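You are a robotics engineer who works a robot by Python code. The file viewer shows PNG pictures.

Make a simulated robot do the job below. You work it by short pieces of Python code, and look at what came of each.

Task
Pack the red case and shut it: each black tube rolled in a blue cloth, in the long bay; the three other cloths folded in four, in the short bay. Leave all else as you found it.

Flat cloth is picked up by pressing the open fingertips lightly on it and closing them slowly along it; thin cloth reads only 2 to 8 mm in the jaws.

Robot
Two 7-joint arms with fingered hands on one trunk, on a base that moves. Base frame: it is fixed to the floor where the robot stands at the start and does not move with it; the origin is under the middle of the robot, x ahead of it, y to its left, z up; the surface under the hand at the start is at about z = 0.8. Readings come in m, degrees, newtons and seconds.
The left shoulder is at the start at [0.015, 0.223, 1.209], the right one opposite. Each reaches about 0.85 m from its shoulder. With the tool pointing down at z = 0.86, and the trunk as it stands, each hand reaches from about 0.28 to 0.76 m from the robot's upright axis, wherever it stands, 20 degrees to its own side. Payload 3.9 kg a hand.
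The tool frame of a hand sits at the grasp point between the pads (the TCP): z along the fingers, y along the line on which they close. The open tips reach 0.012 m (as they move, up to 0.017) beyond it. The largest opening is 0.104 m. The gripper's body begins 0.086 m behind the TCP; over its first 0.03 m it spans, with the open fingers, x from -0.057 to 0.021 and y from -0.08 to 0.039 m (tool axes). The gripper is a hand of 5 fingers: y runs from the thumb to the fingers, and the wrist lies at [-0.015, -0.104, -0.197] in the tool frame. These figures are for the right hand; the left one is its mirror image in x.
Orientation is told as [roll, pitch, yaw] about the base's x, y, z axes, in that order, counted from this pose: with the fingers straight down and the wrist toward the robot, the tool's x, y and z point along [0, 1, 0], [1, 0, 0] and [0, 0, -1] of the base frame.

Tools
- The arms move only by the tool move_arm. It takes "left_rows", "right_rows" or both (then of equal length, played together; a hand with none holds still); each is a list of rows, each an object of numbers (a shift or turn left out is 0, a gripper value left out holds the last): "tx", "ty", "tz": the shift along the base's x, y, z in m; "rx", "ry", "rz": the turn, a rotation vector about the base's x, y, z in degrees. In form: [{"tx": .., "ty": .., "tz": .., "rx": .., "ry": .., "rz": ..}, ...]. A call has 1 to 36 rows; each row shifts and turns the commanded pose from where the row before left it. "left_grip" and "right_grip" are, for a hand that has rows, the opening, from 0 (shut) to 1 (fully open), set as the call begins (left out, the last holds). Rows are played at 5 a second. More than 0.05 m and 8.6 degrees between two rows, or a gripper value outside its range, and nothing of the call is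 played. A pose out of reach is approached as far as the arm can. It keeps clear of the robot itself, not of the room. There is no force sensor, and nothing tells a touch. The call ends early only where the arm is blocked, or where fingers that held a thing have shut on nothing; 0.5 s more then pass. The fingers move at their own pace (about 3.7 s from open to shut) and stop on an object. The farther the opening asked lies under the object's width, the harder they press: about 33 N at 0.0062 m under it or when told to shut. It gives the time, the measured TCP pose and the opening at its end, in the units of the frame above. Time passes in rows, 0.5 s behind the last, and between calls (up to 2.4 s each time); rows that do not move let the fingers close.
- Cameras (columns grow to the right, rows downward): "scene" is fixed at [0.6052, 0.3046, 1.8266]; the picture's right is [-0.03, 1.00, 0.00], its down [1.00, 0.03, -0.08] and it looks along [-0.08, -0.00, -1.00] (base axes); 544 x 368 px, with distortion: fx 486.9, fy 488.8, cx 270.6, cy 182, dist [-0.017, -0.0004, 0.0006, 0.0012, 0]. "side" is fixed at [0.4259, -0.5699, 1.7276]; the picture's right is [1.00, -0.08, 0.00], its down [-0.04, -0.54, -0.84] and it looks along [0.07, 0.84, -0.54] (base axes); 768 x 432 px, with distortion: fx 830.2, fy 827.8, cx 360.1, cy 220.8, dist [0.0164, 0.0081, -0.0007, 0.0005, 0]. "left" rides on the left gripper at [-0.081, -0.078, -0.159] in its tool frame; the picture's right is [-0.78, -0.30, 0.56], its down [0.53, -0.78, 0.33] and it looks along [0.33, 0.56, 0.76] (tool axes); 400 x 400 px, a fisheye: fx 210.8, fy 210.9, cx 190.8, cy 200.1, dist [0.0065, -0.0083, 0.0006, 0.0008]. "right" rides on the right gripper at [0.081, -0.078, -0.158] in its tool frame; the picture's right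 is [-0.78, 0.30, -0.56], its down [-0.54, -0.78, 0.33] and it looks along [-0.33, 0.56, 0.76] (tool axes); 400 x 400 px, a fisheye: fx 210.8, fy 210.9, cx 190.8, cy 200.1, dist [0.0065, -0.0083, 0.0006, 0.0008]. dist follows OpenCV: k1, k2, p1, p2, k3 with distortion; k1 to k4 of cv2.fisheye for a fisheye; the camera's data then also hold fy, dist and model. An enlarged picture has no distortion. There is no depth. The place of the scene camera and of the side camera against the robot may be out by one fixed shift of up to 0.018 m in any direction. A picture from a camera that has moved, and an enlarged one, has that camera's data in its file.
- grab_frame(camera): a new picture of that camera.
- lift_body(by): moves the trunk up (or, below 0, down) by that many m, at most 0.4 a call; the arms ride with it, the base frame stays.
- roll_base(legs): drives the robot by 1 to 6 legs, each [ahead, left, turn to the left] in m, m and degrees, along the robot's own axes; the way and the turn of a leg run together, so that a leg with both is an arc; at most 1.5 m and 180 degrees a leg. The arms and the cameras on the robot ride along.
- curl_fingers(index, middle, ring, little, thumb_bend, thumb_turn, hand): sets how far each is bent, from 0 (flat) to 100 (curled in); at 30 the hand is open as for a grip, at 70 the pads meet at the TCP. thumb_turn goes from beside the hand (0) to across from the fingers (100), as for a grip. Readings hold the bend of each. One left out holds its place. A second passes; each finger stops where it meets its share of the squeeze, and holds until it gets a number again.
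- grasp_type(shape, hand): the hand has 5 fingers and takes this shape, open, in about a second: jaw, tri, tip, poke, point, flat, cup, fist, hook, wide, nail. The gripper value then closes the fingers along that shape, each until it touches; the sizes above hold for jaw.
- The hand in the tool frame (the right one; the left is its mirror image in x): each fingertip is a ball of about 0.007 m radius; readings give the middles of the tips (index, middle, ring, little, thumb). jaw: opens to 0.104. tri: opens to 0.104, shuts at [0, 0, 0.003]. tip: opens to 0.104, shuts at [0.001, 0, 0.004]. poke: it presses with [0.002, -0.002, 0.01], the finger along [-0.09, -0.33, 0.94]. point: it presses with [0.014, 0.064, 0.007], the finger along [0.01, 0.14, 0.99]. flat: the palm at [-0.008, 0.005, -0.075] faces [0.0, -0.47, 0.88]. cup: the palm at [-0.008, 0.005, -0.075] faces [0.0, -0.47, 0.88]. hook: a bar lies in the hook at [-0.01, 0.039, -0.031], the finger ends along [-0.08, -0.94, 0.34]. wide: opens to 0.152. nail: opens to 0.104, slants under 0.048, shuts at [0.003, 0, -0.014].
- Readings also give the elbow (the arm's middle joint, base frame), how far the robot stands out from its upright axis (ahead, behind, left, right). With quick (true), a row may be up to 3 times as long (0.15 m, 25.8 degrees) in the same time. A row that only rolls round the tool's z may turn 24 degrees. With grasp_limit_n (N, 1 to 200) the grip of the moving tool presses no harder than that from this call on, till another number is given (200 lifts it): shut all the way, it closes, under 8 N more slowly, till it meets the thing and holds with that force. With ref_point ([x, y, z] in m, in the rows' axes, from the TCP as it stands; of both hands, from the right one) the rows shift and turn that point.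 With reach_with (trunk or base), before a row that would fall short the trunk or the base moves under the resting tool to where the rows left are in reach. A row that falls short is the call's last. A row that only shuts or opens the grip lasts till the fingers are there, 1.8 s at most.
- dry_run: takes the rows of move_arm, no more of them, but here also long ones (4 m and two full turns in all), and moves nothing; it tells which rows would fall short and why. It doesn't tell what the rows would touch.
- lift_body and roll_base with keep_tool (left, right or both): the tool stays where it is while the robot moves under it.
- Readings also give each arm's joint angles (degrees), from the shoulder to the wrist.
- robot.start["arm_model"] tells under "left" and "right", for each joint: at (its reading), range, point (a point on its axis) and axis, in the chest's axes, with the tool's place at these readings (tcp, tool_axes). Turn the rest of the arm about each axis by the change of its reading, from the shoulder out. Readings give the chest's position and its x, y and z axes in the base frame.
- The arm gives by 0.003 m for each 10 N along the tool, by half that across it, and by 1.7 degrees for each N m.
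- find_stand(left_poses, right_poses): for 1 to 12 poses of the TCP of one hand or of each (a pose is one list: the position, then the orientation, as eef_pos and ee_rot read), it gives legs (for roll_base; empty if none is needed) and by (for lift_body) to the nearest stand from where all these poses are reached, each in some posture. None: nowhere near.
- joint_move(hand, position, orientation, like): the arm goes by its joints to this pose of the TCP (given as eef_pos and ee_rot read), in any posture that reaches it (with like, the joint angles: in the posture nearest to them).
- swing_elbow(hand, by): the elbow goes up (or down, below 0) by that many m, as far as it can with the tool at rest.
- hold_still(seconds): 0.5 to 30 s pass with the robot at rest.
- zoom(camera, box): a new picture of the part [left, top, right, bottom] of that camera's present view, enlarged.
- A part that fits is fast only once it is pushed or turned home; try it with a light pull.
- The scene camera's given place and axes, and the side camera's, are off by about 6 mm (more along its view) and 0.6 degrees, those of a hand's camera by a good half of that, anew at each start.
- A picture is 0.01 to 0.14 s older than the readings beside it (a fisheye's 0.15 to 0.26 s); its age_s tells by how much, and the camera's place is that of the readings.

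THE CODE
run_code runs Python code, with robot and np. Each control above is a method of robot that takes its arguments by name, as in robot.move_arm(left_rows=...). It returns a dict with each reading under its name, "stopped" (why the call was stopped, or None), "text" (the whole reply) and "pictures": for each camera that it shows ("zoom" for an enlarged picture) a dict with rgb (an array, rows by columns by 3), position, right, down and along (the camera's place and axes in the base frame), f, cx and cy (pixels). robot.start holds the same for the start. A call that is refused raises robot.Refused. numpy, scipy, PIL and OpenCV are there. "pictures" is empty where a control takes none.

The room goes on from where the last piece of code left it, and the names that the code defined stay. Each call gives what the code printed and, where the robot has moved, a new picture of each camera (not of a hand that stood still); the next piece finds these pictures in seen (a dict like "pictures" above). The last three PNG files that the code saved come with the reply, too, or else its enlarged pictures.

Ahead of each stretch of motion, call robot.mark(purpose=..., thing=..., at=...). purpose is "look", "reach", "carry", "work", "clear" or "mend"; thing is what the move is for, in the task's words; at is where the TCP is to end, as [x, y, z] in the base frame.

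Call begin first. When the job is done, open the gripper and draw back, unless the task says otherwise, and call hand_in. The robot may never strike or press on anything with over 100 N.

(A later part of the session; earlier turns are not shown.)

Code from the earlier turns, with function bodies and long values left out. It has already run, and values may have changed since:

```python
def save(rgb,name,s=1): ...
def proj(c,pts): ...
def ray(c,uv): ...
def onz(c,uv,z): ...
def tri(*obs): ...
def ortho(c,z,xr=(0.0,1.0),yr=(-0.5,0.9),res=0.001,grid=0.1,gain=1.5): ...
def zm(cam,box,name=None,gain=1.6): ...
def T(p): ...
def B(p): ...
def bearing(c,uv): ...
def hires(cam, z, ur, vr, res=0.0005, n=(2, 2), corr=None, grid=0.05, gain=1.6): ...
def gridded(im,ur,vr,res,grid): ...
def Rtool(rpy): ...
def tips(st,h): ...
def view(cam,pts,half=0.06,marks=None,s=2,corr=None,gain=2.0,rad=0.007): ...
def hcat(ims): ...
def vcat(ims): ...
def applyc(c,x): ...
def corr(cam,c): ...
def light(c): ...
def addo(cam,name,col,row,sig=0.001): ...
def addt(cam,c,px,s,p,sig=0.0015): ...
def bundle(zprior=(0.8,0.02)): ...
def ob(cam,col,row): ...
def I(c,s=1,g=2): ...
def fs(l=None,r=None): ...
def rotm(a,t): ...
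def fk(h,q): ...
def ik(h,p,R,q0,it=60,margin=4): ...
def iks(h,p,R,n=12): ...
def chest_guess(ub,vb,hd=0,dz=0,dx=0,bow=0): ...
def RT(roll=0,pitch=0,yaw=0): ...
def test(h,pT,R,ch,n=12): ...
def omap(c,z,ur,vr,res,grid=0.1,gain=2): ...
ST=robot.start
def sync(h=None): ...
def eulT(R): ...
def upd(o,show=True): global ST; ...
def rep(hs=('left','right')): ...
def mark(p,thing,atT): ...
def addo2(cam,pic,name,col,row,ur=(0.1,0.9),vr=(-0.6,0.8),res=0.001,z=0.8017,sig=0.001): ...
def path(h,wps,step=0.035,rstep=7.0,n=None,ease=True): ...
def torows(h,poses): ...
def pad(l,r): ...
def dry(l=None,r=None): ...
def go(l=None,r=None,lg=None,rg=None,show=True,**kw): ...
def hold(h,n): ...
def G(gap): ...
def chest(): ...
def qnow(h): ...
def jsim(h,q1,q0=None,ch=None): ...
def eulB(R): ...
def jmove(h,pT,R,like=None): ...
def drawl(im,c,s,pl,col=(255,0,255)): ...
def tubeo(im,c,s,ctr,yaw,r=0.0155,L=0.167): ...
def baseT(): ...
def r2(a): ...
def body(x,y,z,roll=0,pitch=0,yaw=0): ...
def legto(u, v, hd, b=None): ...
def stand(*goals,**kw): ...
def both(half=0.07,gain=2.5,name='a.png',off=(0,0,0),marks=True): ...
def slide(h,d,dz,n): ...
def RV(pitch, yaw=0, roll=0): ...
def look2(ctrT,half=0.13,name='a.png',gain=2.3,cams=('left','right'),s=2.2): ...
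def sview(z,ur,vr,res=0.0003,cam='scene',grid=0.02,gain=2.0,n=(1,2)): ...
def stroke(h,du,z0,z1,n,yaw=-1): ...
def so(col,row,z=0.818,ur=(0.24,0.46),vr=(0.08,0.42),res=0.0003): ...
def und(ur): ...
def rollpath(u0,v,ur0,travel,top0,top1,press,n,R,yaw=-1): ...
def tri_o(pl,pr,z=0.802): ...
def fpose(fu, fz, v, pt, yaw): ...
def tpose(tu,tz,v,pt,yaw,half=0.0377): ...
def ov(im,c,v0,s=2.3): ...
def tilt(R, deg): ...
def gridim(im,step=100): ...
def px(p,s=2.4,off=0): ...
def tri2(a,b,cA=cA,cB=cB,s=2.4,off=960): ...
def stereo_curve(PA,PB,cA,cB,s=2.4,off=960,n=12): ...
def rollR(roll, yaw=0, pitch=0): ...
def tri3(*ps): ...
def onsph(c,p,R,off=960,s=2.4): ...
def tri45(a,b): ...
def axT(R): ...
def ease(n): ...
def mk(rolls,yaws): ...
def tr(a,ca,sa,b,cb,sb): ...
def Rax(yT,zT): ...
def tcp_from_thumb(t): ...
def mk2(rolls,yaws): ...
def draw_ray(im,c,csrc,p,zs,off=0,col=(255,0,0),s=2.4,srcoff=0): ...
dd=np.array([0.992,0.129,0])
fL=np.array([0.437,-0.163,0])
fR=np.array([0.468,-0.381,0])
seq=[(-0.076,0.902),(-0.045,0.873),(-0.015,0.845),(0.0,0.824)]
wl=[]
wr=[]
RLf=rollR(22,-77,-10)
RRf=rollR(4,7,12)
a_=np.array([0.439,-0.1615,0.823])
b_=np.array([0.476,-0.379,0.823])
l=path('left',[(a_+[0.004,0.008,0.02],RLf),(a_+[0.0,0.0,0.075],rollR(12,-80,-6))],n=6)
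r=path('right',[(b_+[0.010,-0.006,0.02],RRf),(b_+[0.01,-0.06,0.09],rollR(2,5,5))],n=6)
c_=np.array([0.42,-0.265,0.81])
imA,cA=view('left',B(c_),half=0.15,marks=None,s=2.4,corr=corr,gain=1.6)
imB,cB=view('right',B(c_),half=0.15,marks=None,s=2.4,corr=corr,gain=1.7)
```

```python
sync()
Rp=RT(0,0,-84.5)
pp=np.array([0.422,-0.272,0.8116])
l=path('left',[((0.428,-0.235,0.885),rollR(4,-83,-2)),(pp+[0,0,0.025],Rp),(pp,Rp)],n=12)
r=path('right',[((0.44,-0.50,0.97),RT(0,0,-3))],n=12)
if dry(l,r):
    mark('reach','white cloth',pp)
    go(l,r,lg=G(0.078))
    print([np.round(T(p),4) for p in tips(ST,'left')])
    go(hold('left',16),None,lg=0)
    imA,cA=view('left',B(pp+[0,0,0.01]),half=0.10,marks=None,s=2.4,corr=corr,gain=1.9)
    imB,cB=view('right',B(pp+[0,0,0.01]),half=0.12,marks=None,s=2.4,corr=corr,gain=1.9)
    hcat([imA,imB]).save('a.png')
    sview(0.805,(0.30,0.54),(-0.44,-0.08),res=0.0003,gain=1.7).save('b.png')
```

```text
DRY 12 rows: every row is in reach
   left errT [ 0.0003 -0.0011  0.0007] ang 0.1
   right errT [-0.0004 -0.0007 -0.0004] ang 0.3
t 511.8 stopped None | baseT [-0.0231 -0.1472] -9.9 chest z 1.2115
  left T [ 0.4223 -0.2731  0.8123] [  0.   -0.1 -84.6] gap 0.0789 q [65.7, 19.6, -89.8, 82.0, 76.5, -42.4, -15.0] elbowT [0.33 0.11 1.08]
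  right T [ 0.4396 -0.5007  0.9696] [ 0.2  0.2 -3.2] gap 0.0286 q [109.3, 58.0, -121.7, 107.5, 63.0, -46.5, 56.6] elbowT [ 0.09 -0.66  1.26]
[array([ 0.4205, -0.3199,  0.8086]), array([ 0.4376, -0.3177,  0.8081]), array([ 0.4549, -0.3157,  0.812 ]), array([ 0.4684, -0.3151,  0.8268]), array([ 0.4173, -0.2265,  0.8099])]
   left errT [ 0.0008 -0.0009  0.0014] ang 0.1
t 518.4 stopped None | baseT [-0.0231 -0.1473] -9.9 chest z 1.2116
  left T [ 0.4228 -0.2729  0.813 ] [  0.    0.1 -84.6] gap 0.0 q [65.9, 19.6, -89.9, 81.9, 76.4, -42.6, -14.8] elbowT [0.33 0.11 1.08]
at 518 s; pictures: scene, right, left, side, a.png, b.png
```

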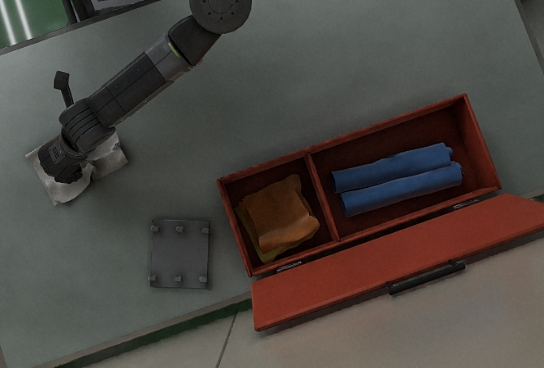

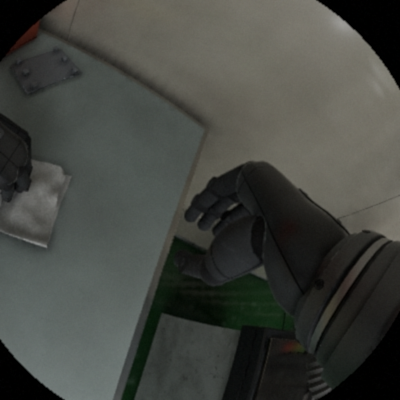

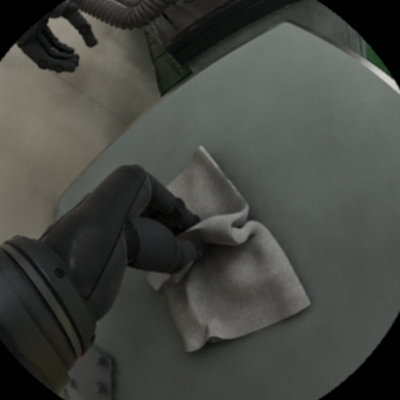

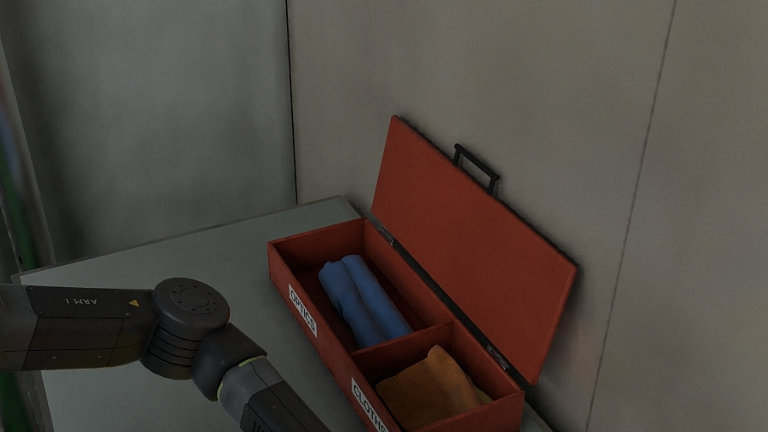

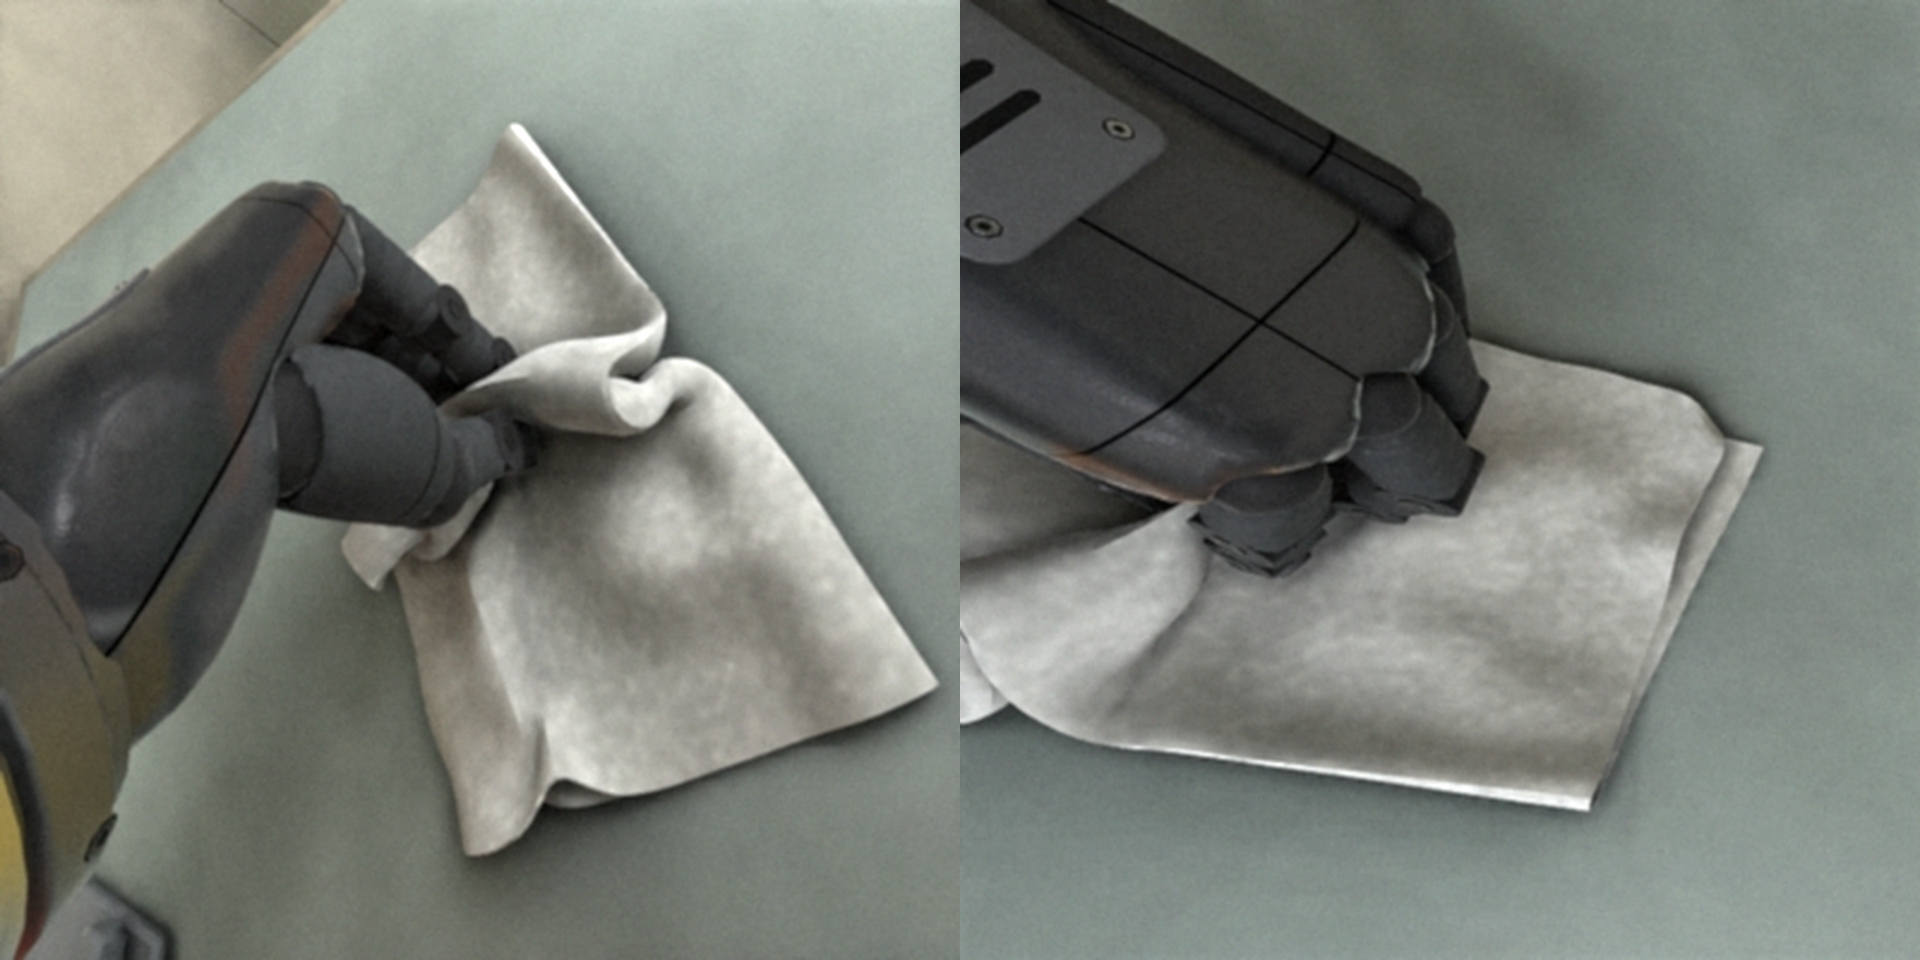

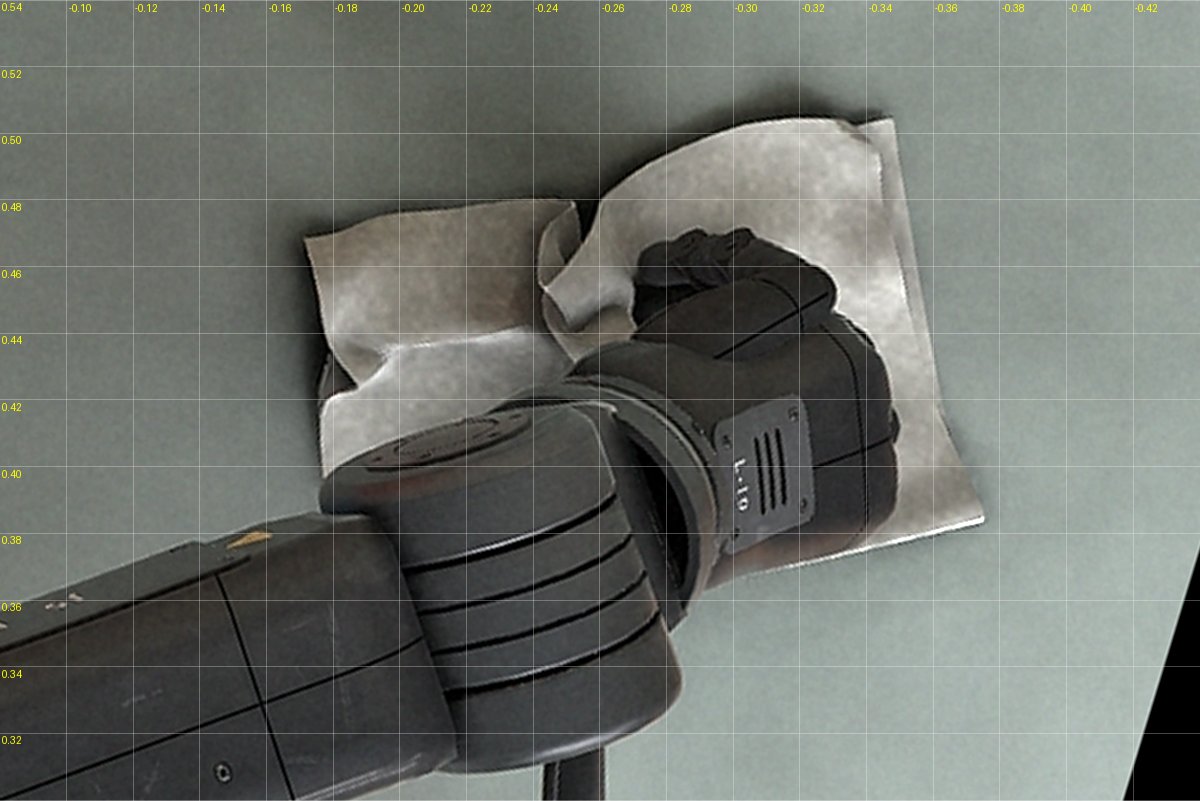

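```python
mark('carry','white cloth',[0.66,0.09,0.85])
go(path('left',[(pp+[0,0,0.07],Rp)],n=6),None)
imA,cA=view('left',B(pp+[0,0,0.03]),half=0.10,marks=None,s=2.4,corr=corr,gain=1.9)
imB,cB=view('right',B(pp+[0,0,0.03]),half=0.12,marks=None,s=2.4,corr=corr,gain=1.9)
hcat([imA,imB]).save('a.png')
c_=np.array([0.68,0.09,0.84])
imS,cS=view('side',B(c_),half=0.09,marks=None,s=2.0,corr=corr,gain=2.4); imS.save('b.png')
imC,cC=view('scene',B(c_),half=0.10,marks=None,s=2.0,corr=corr,gain=2.4); imC.save('c.png')
```

```text
left errT [ 0.0001 -0.0006 -0.0004] ang 0.2
t 520.0 stopped None | baseT [-0.0231 -0.1473] -9.9 chest z 1.2117
  left T [ 0.4221 -0.2726  0.8812] [ -0.1   0.2 -84.5] gap 0.0 q [72.3, 21.7, -87.8, 88.8, 78.5, -48.5, -9.6] elbowT [0.34 0.12 1.11]
at 520 s; pictures: scene, left, side, a.png, b.png, c.png
```

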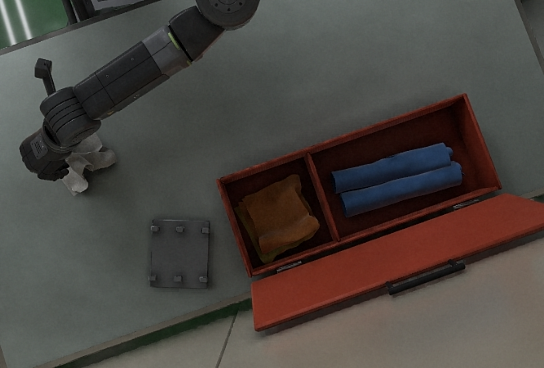

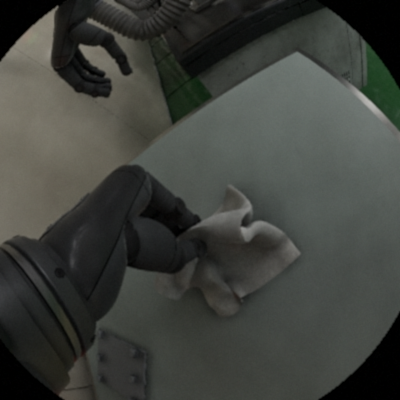

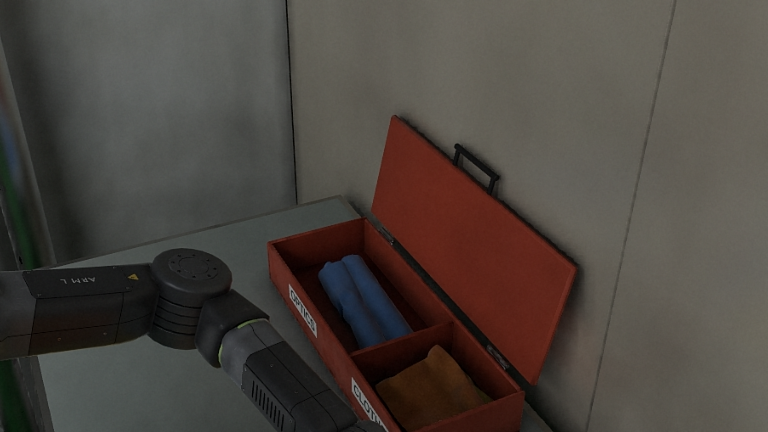

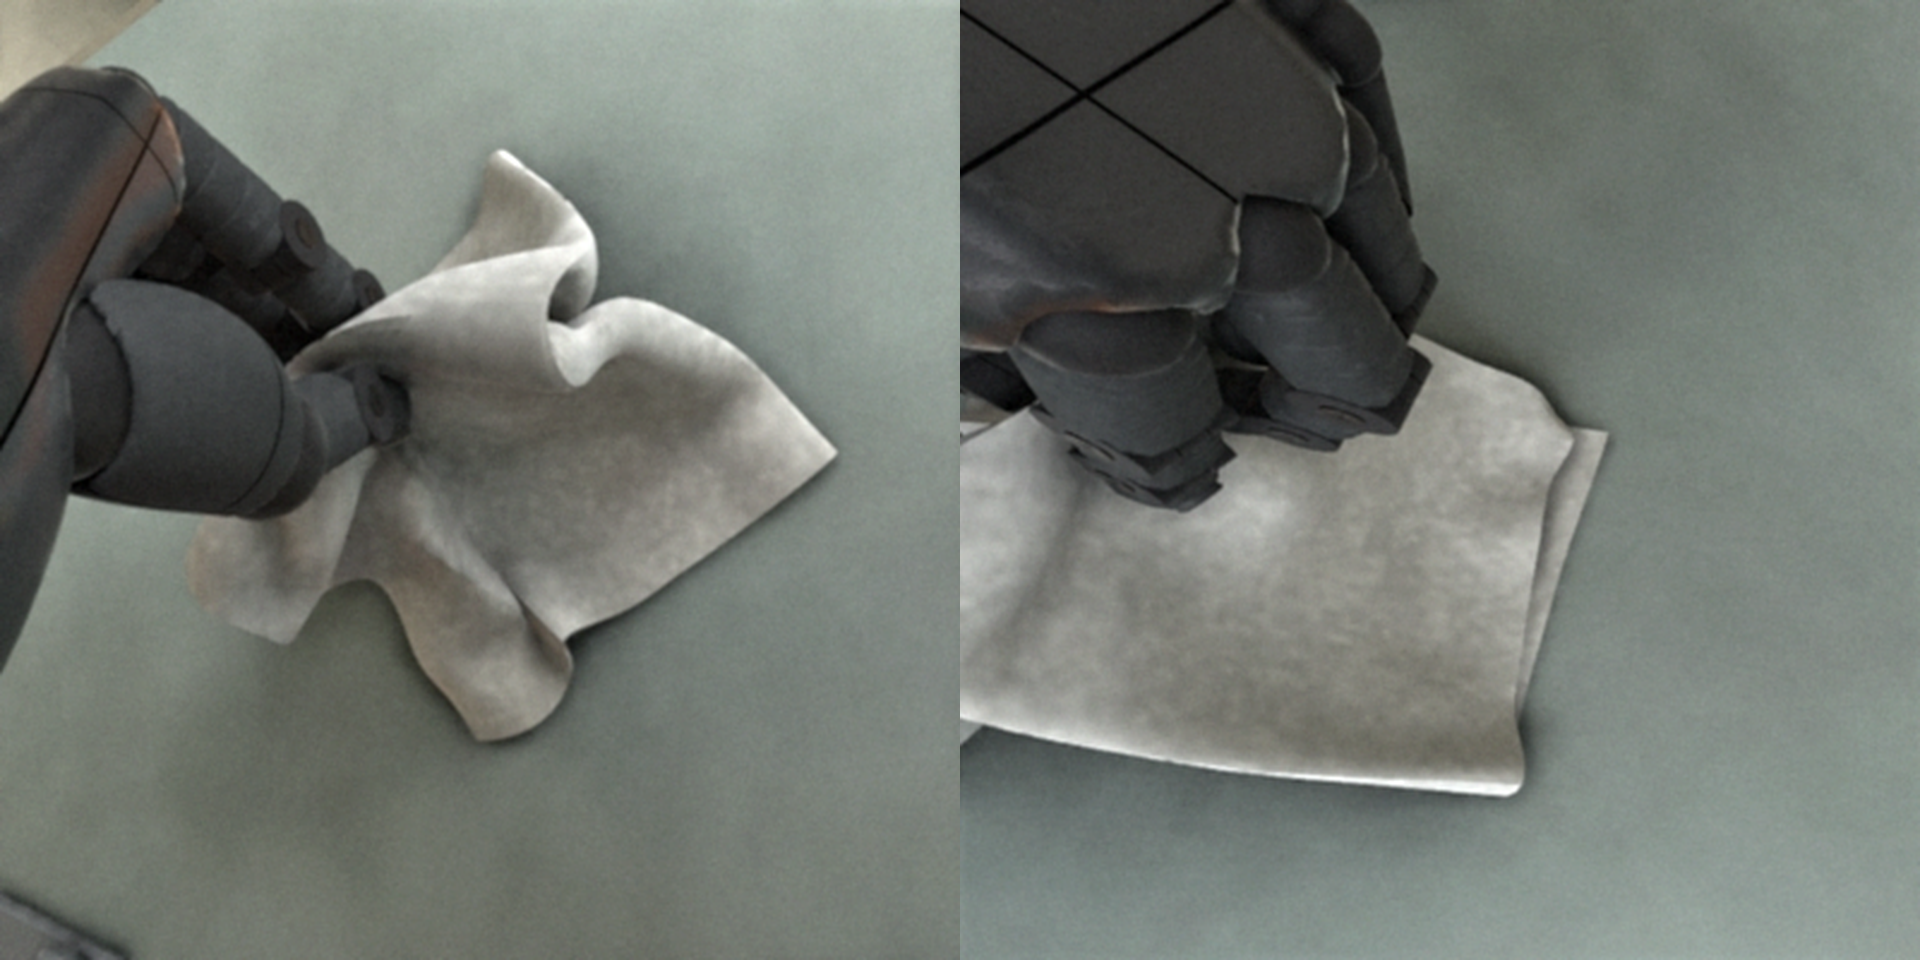

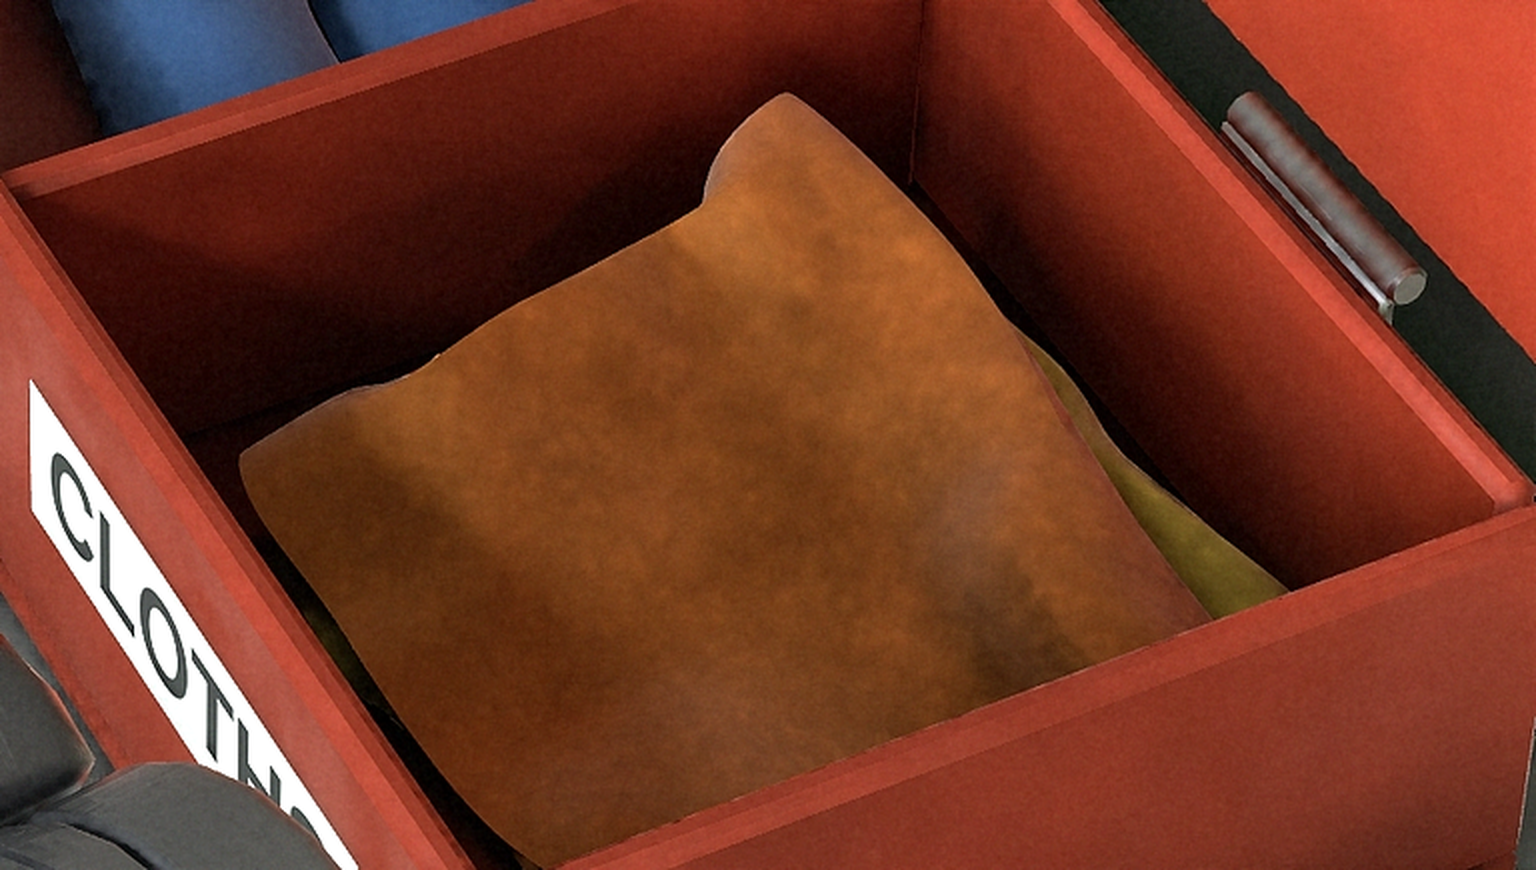

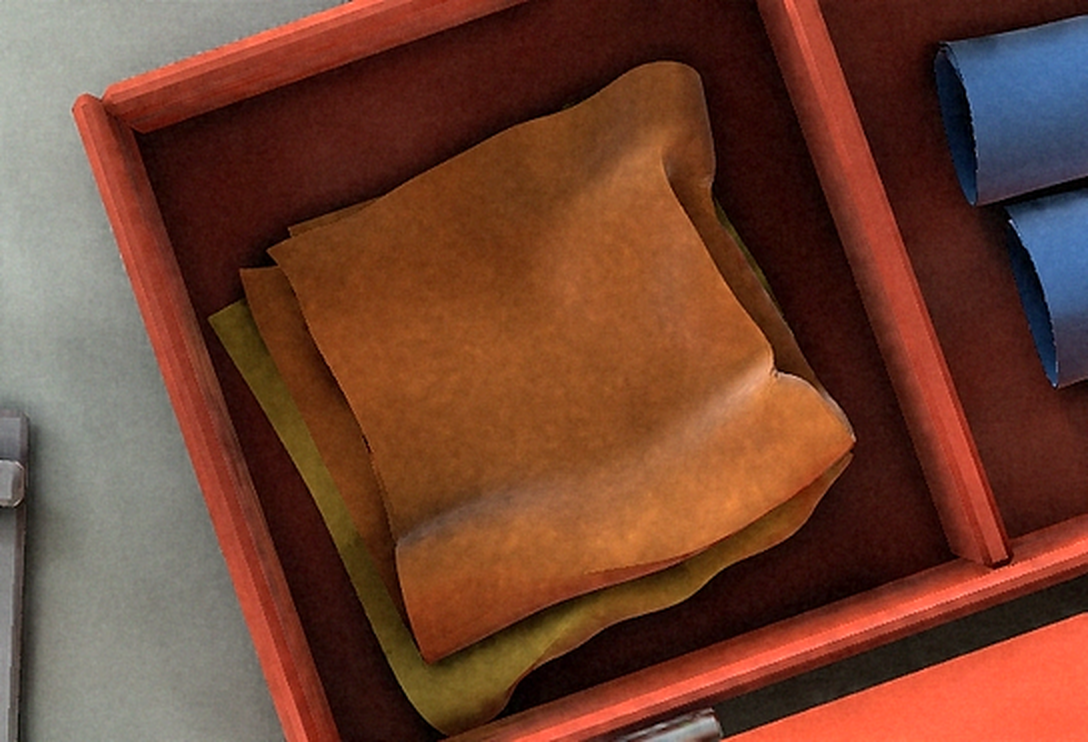

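```python
print(tr((787,95),cS,2.0,(855,440),cC,2.0), tr((703,207),cS,2.0,(772,372),cC,2.0), tr((240,460),cS,2.0,(690,65),cC,2.0), tr((1060,400),cS,2.0,(640,570),cC,2.0))
l=path('left',[((0.43,-0.26,0.95),RT(0,0,-80)),((0.50,-0.09,1.01),RT(0,0,-45)),((0.59,0.06,1.015),RT(0,0,-12)),((0.63,0.09,1.0),RT(0,0,-4))],n=22)
if dry(l,None):
    go(l,None)
    robot.hold_still(seconds=0.5)
    c_=np.array([0.63,0.09,0.95])
    imA,cA=view('left',B(c_),half=0.11,marks=None,s=2.4,corr=corr,gain=2.0)
    imB,cB=view('side',B(c_),half=0.10,marks=None,s=2.0,corr=corr,gain=2.0)
    imA.save('a.png'); imB.save('b.png')
    imC,cC=view('scene',B(c_),half=0.12,marks=None,s=2.0,corr=corr,gain=2.0); imC.save('c.png')
```

```text
(array([0.7212, 0.1592, 0.8648]), [0.0, 0.0]) (array([0.6972, 0.1453, 0.8595]), [0.0004, 0.0004]) (array([0.6124, 0.1542, 0.8279]), [0.0001, 0.0001]) (array([0.7373, 0.095 , 0.8411]), [0.0015, 0.0015])
DRY 22 rows: every row is in reach
   left errT [ 0.0007  0.0003 -0.0006] ang 0.1
t 525.0 stopped None | baseT [-0.0231 -0.1473] -9.9 chest z 1.2116
  left T [0.6307 0.0903 0.9994] [-0.1 -0.1 -4. ] gap 0.0 q [83.8, 54.4, -81.6, 84.1, 62.6, -62.2, 40.4] elbowT [0.28 0.29 1.19]
at 526 s; pictures: scene, left, side, a.png, b.png, c.png
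```

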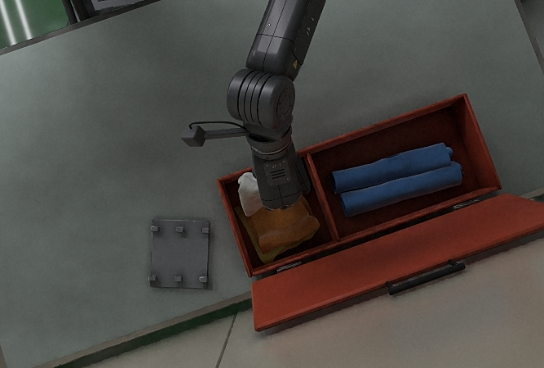

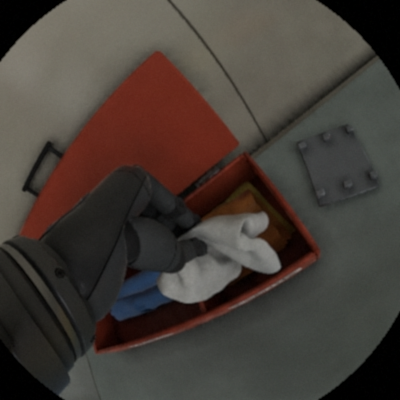

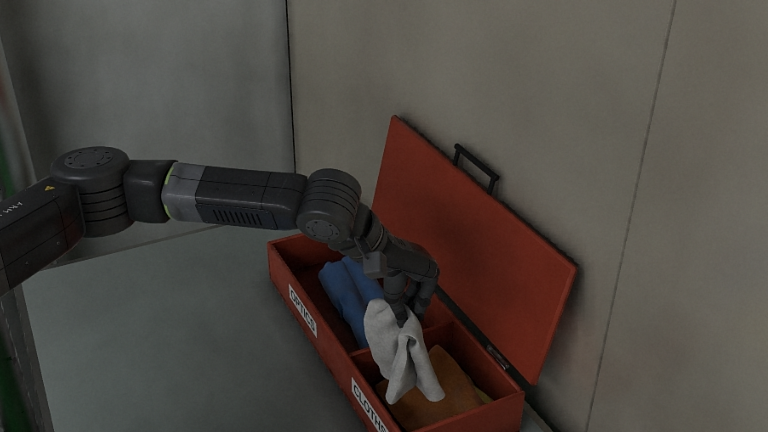

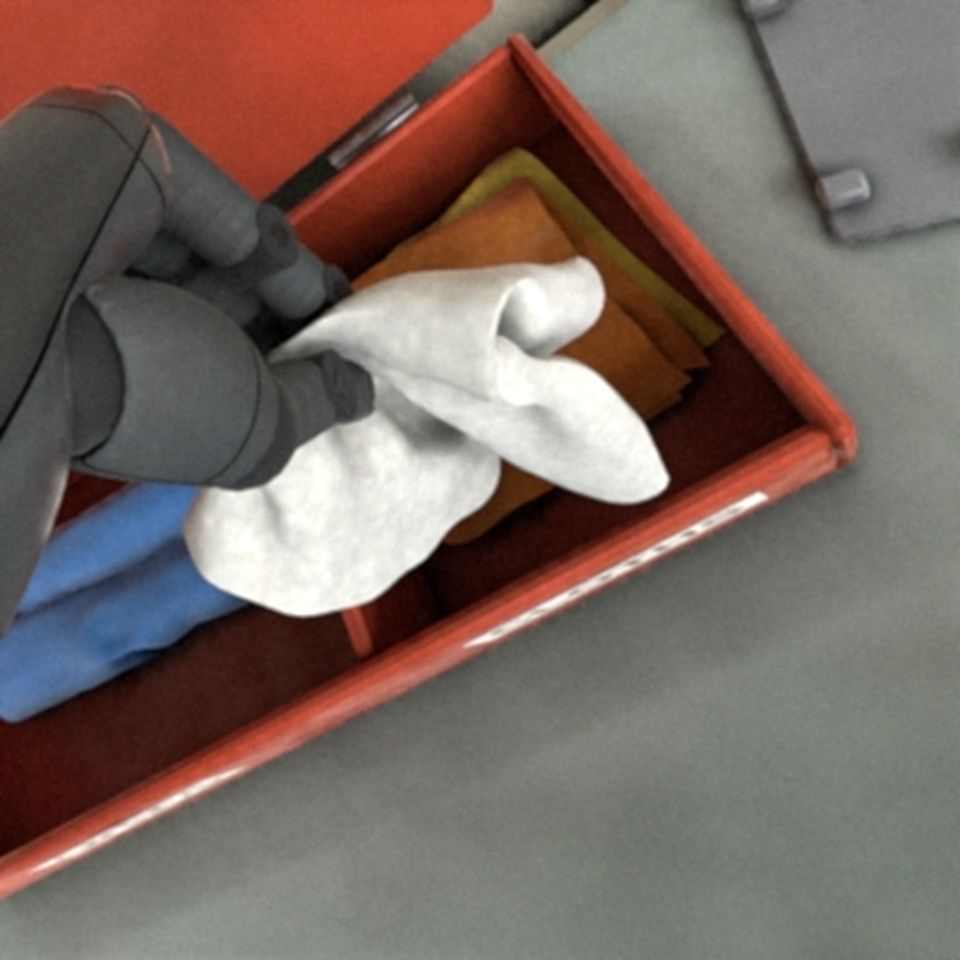

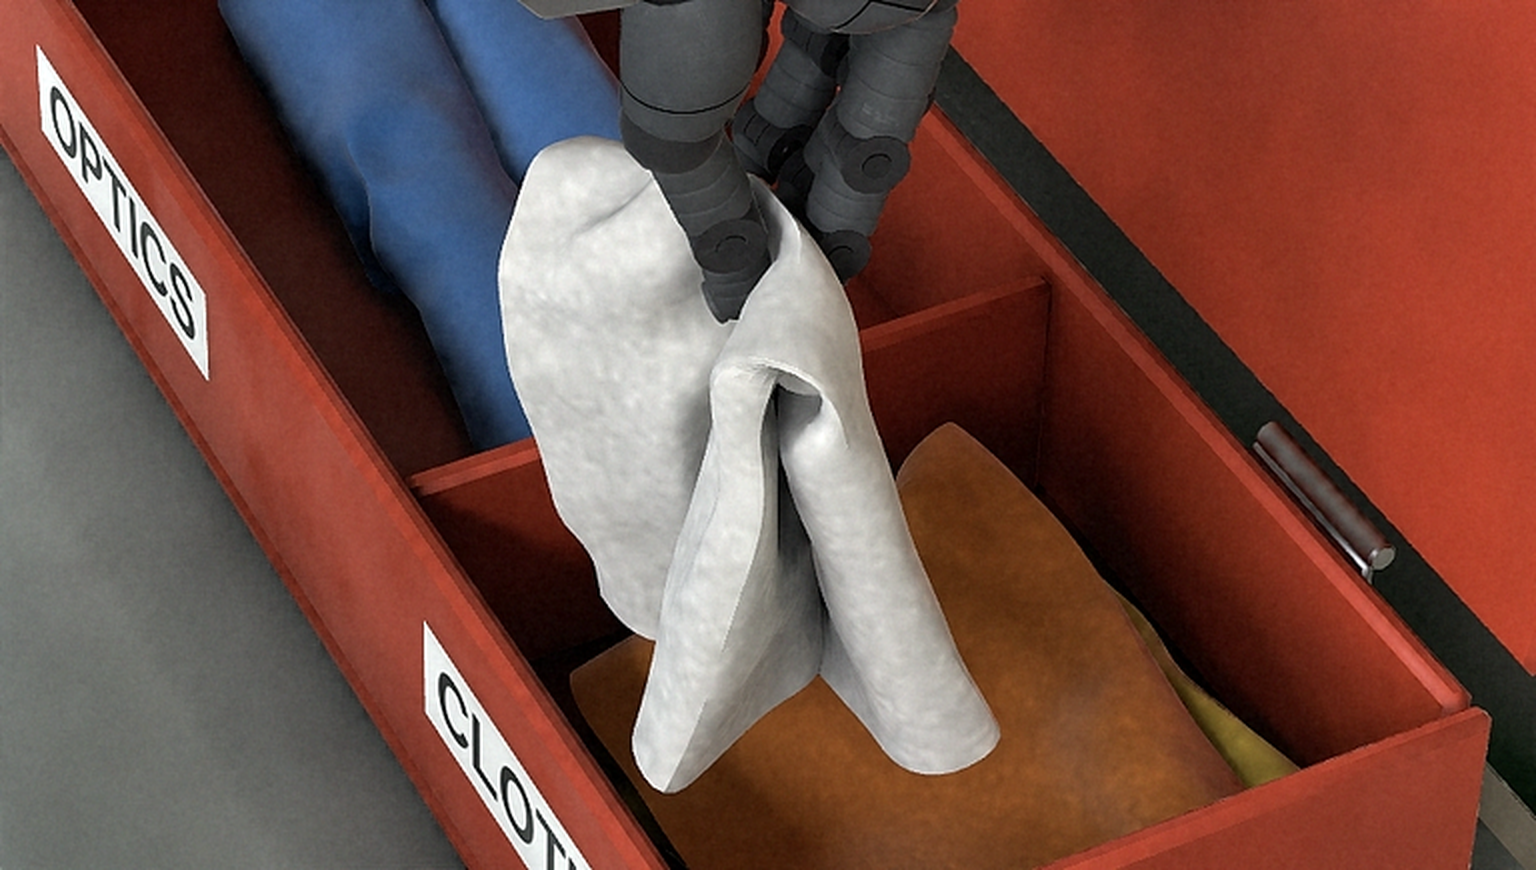

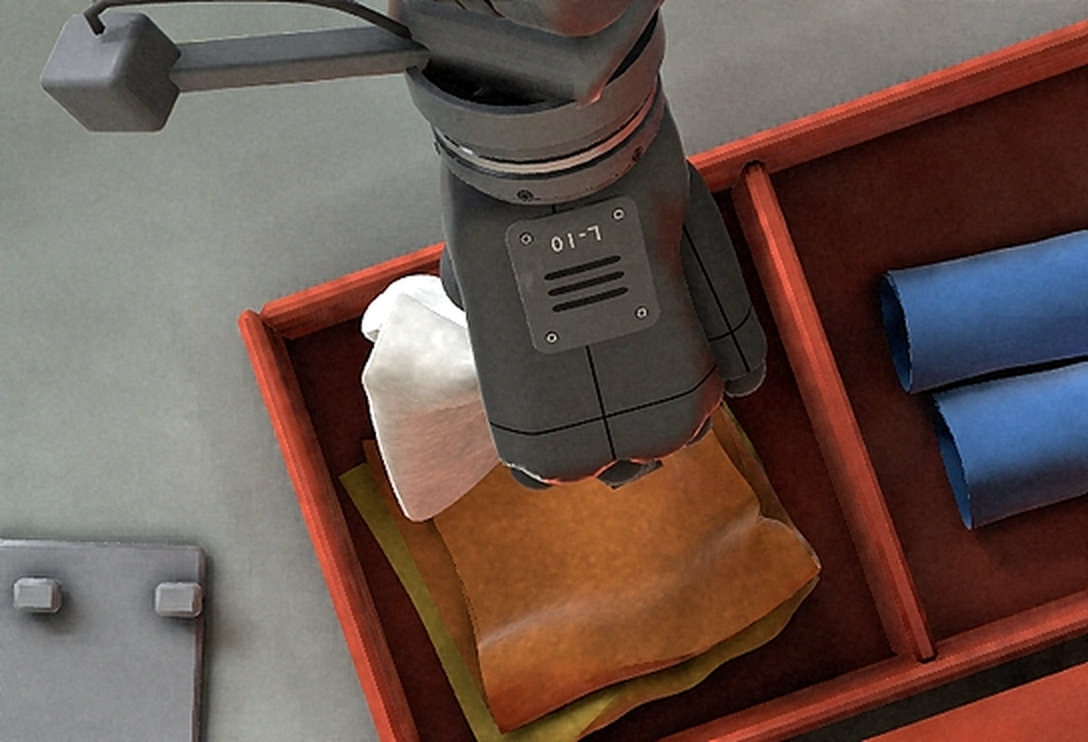

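```python
print('near R',tr((667,485),cA,2.4,(668,792),cB,2.0))
print('far R',tr((583,259),cA,2.4,(998,738),cB,2.0),tr((420,520),cC,2.0,(998,738),cB,2.0))
print('near L low',tr((495,485),cA,2.4,(645,638),cB,2.0))
print('L top',tr((187,535),cA,2.4,(570,138),cB,2.0))
print('L mid',tr((310,614),cA,2.4,(500,300),cB,2.0))
print('R top',tr((505,300),cA,2.4,(820,395),cB,2.0))
```

```text
near R (array([0.5832, 0.0496, 0.8971]), [0.0008, 0.0008])
far R (array([0.6575, 0.0304, 0.8988]), [0.0002, 0.0002]) (array([0.6597, 0.0338, 0.8948]), [0.0001, 0.0001])
near L low (array([0.6082, 0.1031, 0.8873]), [0.002, 0.002])
L top (array([0.6103, 0.1485, 1.0016]), [0.0018, 0.0018])
L mid (array([0.5869, 0.1409, 0.9682]), [0.0, 0.0])
R top (array([0.6141, 0.0419, 1.0071]), [0.0001, 0.0001])
at 526 s; pictures: none, as the robot has not moved
```

```python
sync()
v_=0.092
wp=[((0.575,v_,1.005),RT(0,0,-5)),((0.528,v_,0.985),RT(0,0,-5)),((0.520,v_,0.945),RT(0,0,-5)),((0.545,v_,0.920),RT(0,0,-5)),((0.585,v_,0.911),RT(0,0,-5)),((0.63,v_,0.902),RT(0,0,-5)),((0.67,v_,0.885),RV(-2,-5)),((0.694,v_,0.868),RV(-4,-5))]
l=path('left',wp,n=26)
if dry(l,None):
    go(l,None)
    c_=np.array([0.66,0.09,0.85])
    imA,cA=view('left',B(c_),half=0.10,marks=None,s=2.4,corr=corr,gain=2.2)
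    imB,cB=view('side',B(c_),half=0.10,marks=None,s=2.0,corr=corr,gain=2.2)
    imA.save('a.png'); imB.save('b.png')
```

```text
DRY 26 rows: every row is in reach
   left errT [-0.0002 -0.0003  0.0003] ang 0.2
t 531.7 stopped None | baseT [-0.0231 -0.1473] -9.9 chest z 1.2117
  left T [0.6938 0.0917 0.8683] [ 0.3 -3.8 -5. ] gap 0.0 q [72.3, 42.4, -84.7, 59.7, 58.8, -40.5, 35.0] elbowT [0.31 0.23 1.13]
at 532 s; pictures: scene, left, side, a.png, b.png
```

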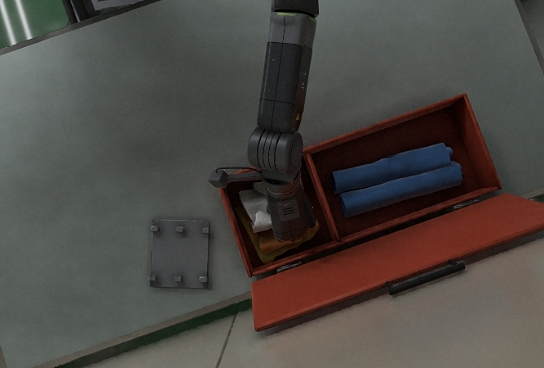

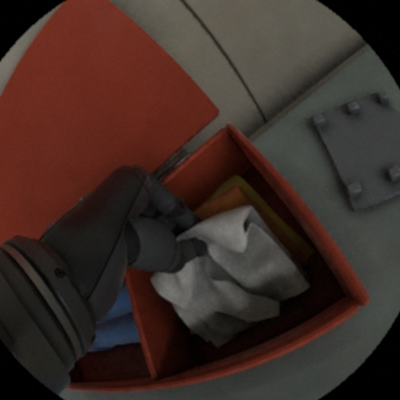

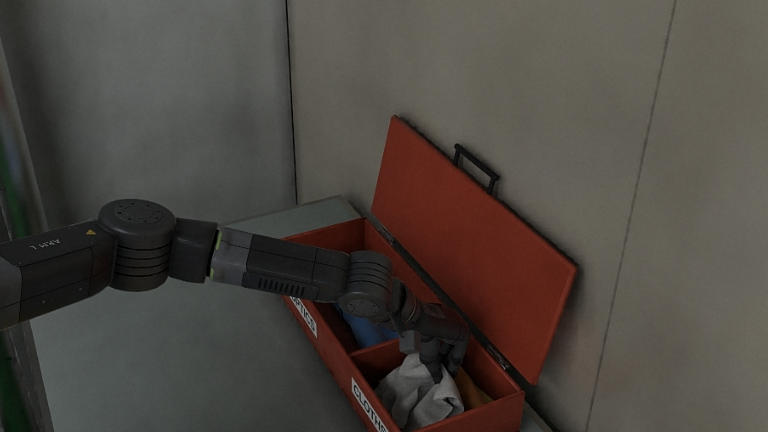

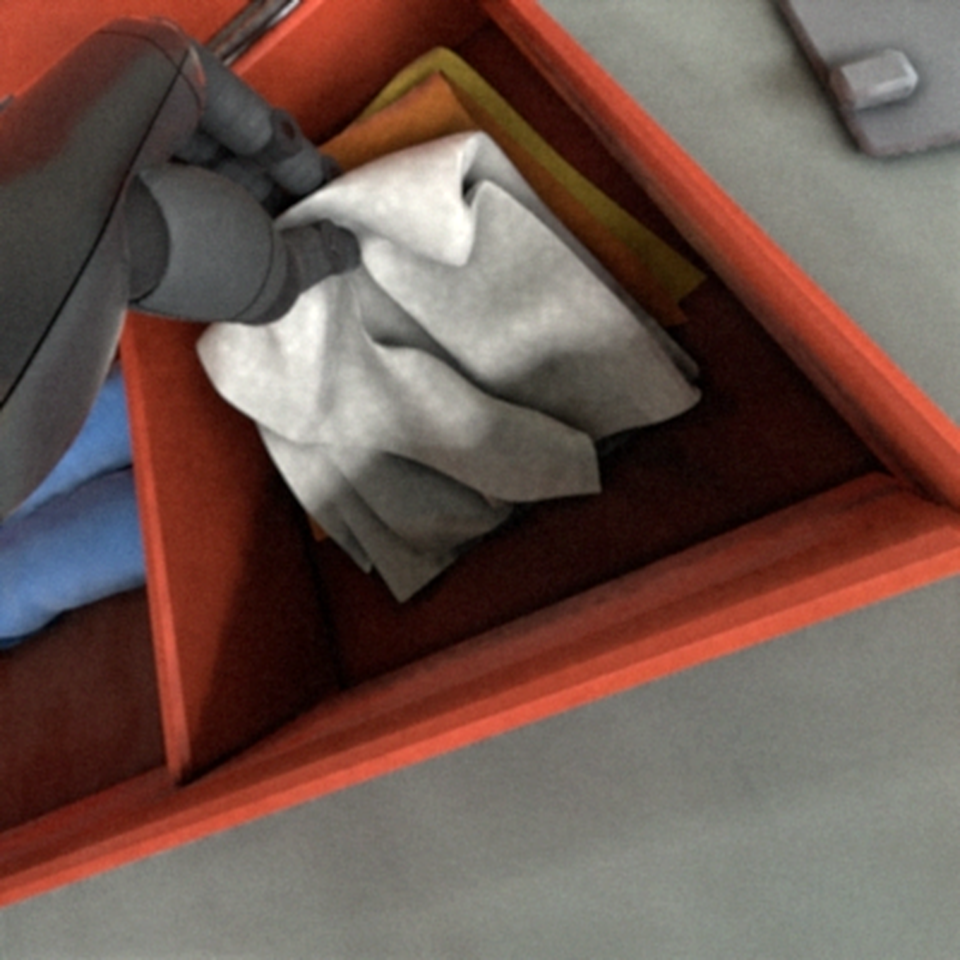

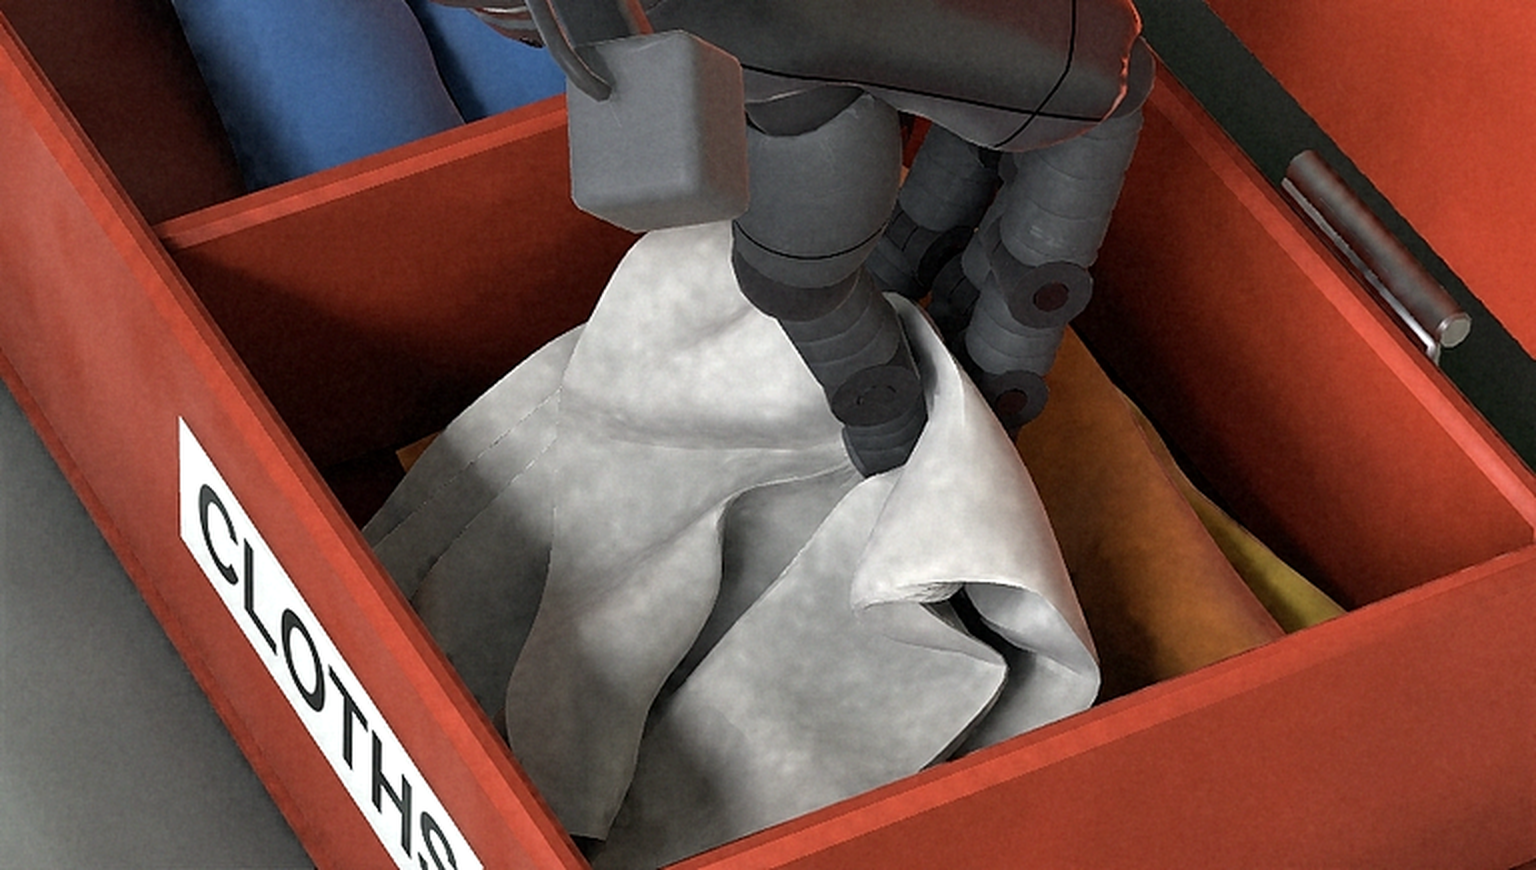

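```python
sync()
mark('clear','white cloth',[0.63,0.06,0.95])
l=path('left',[((0.700,0.092,0.861),RV(-6,-5))],n=3)
go(l+[l[-1]],None,lg=G(0.024),show=False)
l=path('left',[((0.712,0.092,0.874),RV(-10,-5)),((0.724,0.092,0.892),RV(-14,-6)),((0.715,0.092,0.925),RV(-12,-12)),((0.66,0.10,0.96),RV(-6,-35))],n=10)
if dry(l,None):
    go(l,None)
    c_=np.array([0.66,0.09,0.84])
    imA,cA=view('left',B(c_),half=0.10,marks=None,s=2.4,corr=corr,gain=2.2)
    imB,cB=view('side',B(c_),half=0.10,marks=None,s=2.0,corr=corr,gain=2.2)
    imA.save('a.png'); imB.save('b.png')
    sview(0.84,(0.55,0.80),(-0.03,0.22),res=0.0003).save('c.png')
```

```text
DRY 10 rows: every row is in reach
   left errT [ 0.0001 -0.0005  0.0004] ang 0.3
t 535.7 stopped None | baseT [-0.0231 -0.1473] -9.9 chest z 1.2112
  left T [0.6601 0.0995 0.9604] [  3.3  -5.1 -35.3] gap 0.0255 q [78.8, 53.3, -81.0, 69.1, 89.3, -44.7, -13.6] elbowT [0.28 0.28 1.17]
at 536 s; pictures: scene, left, side, a.png, b.png, c.png
```

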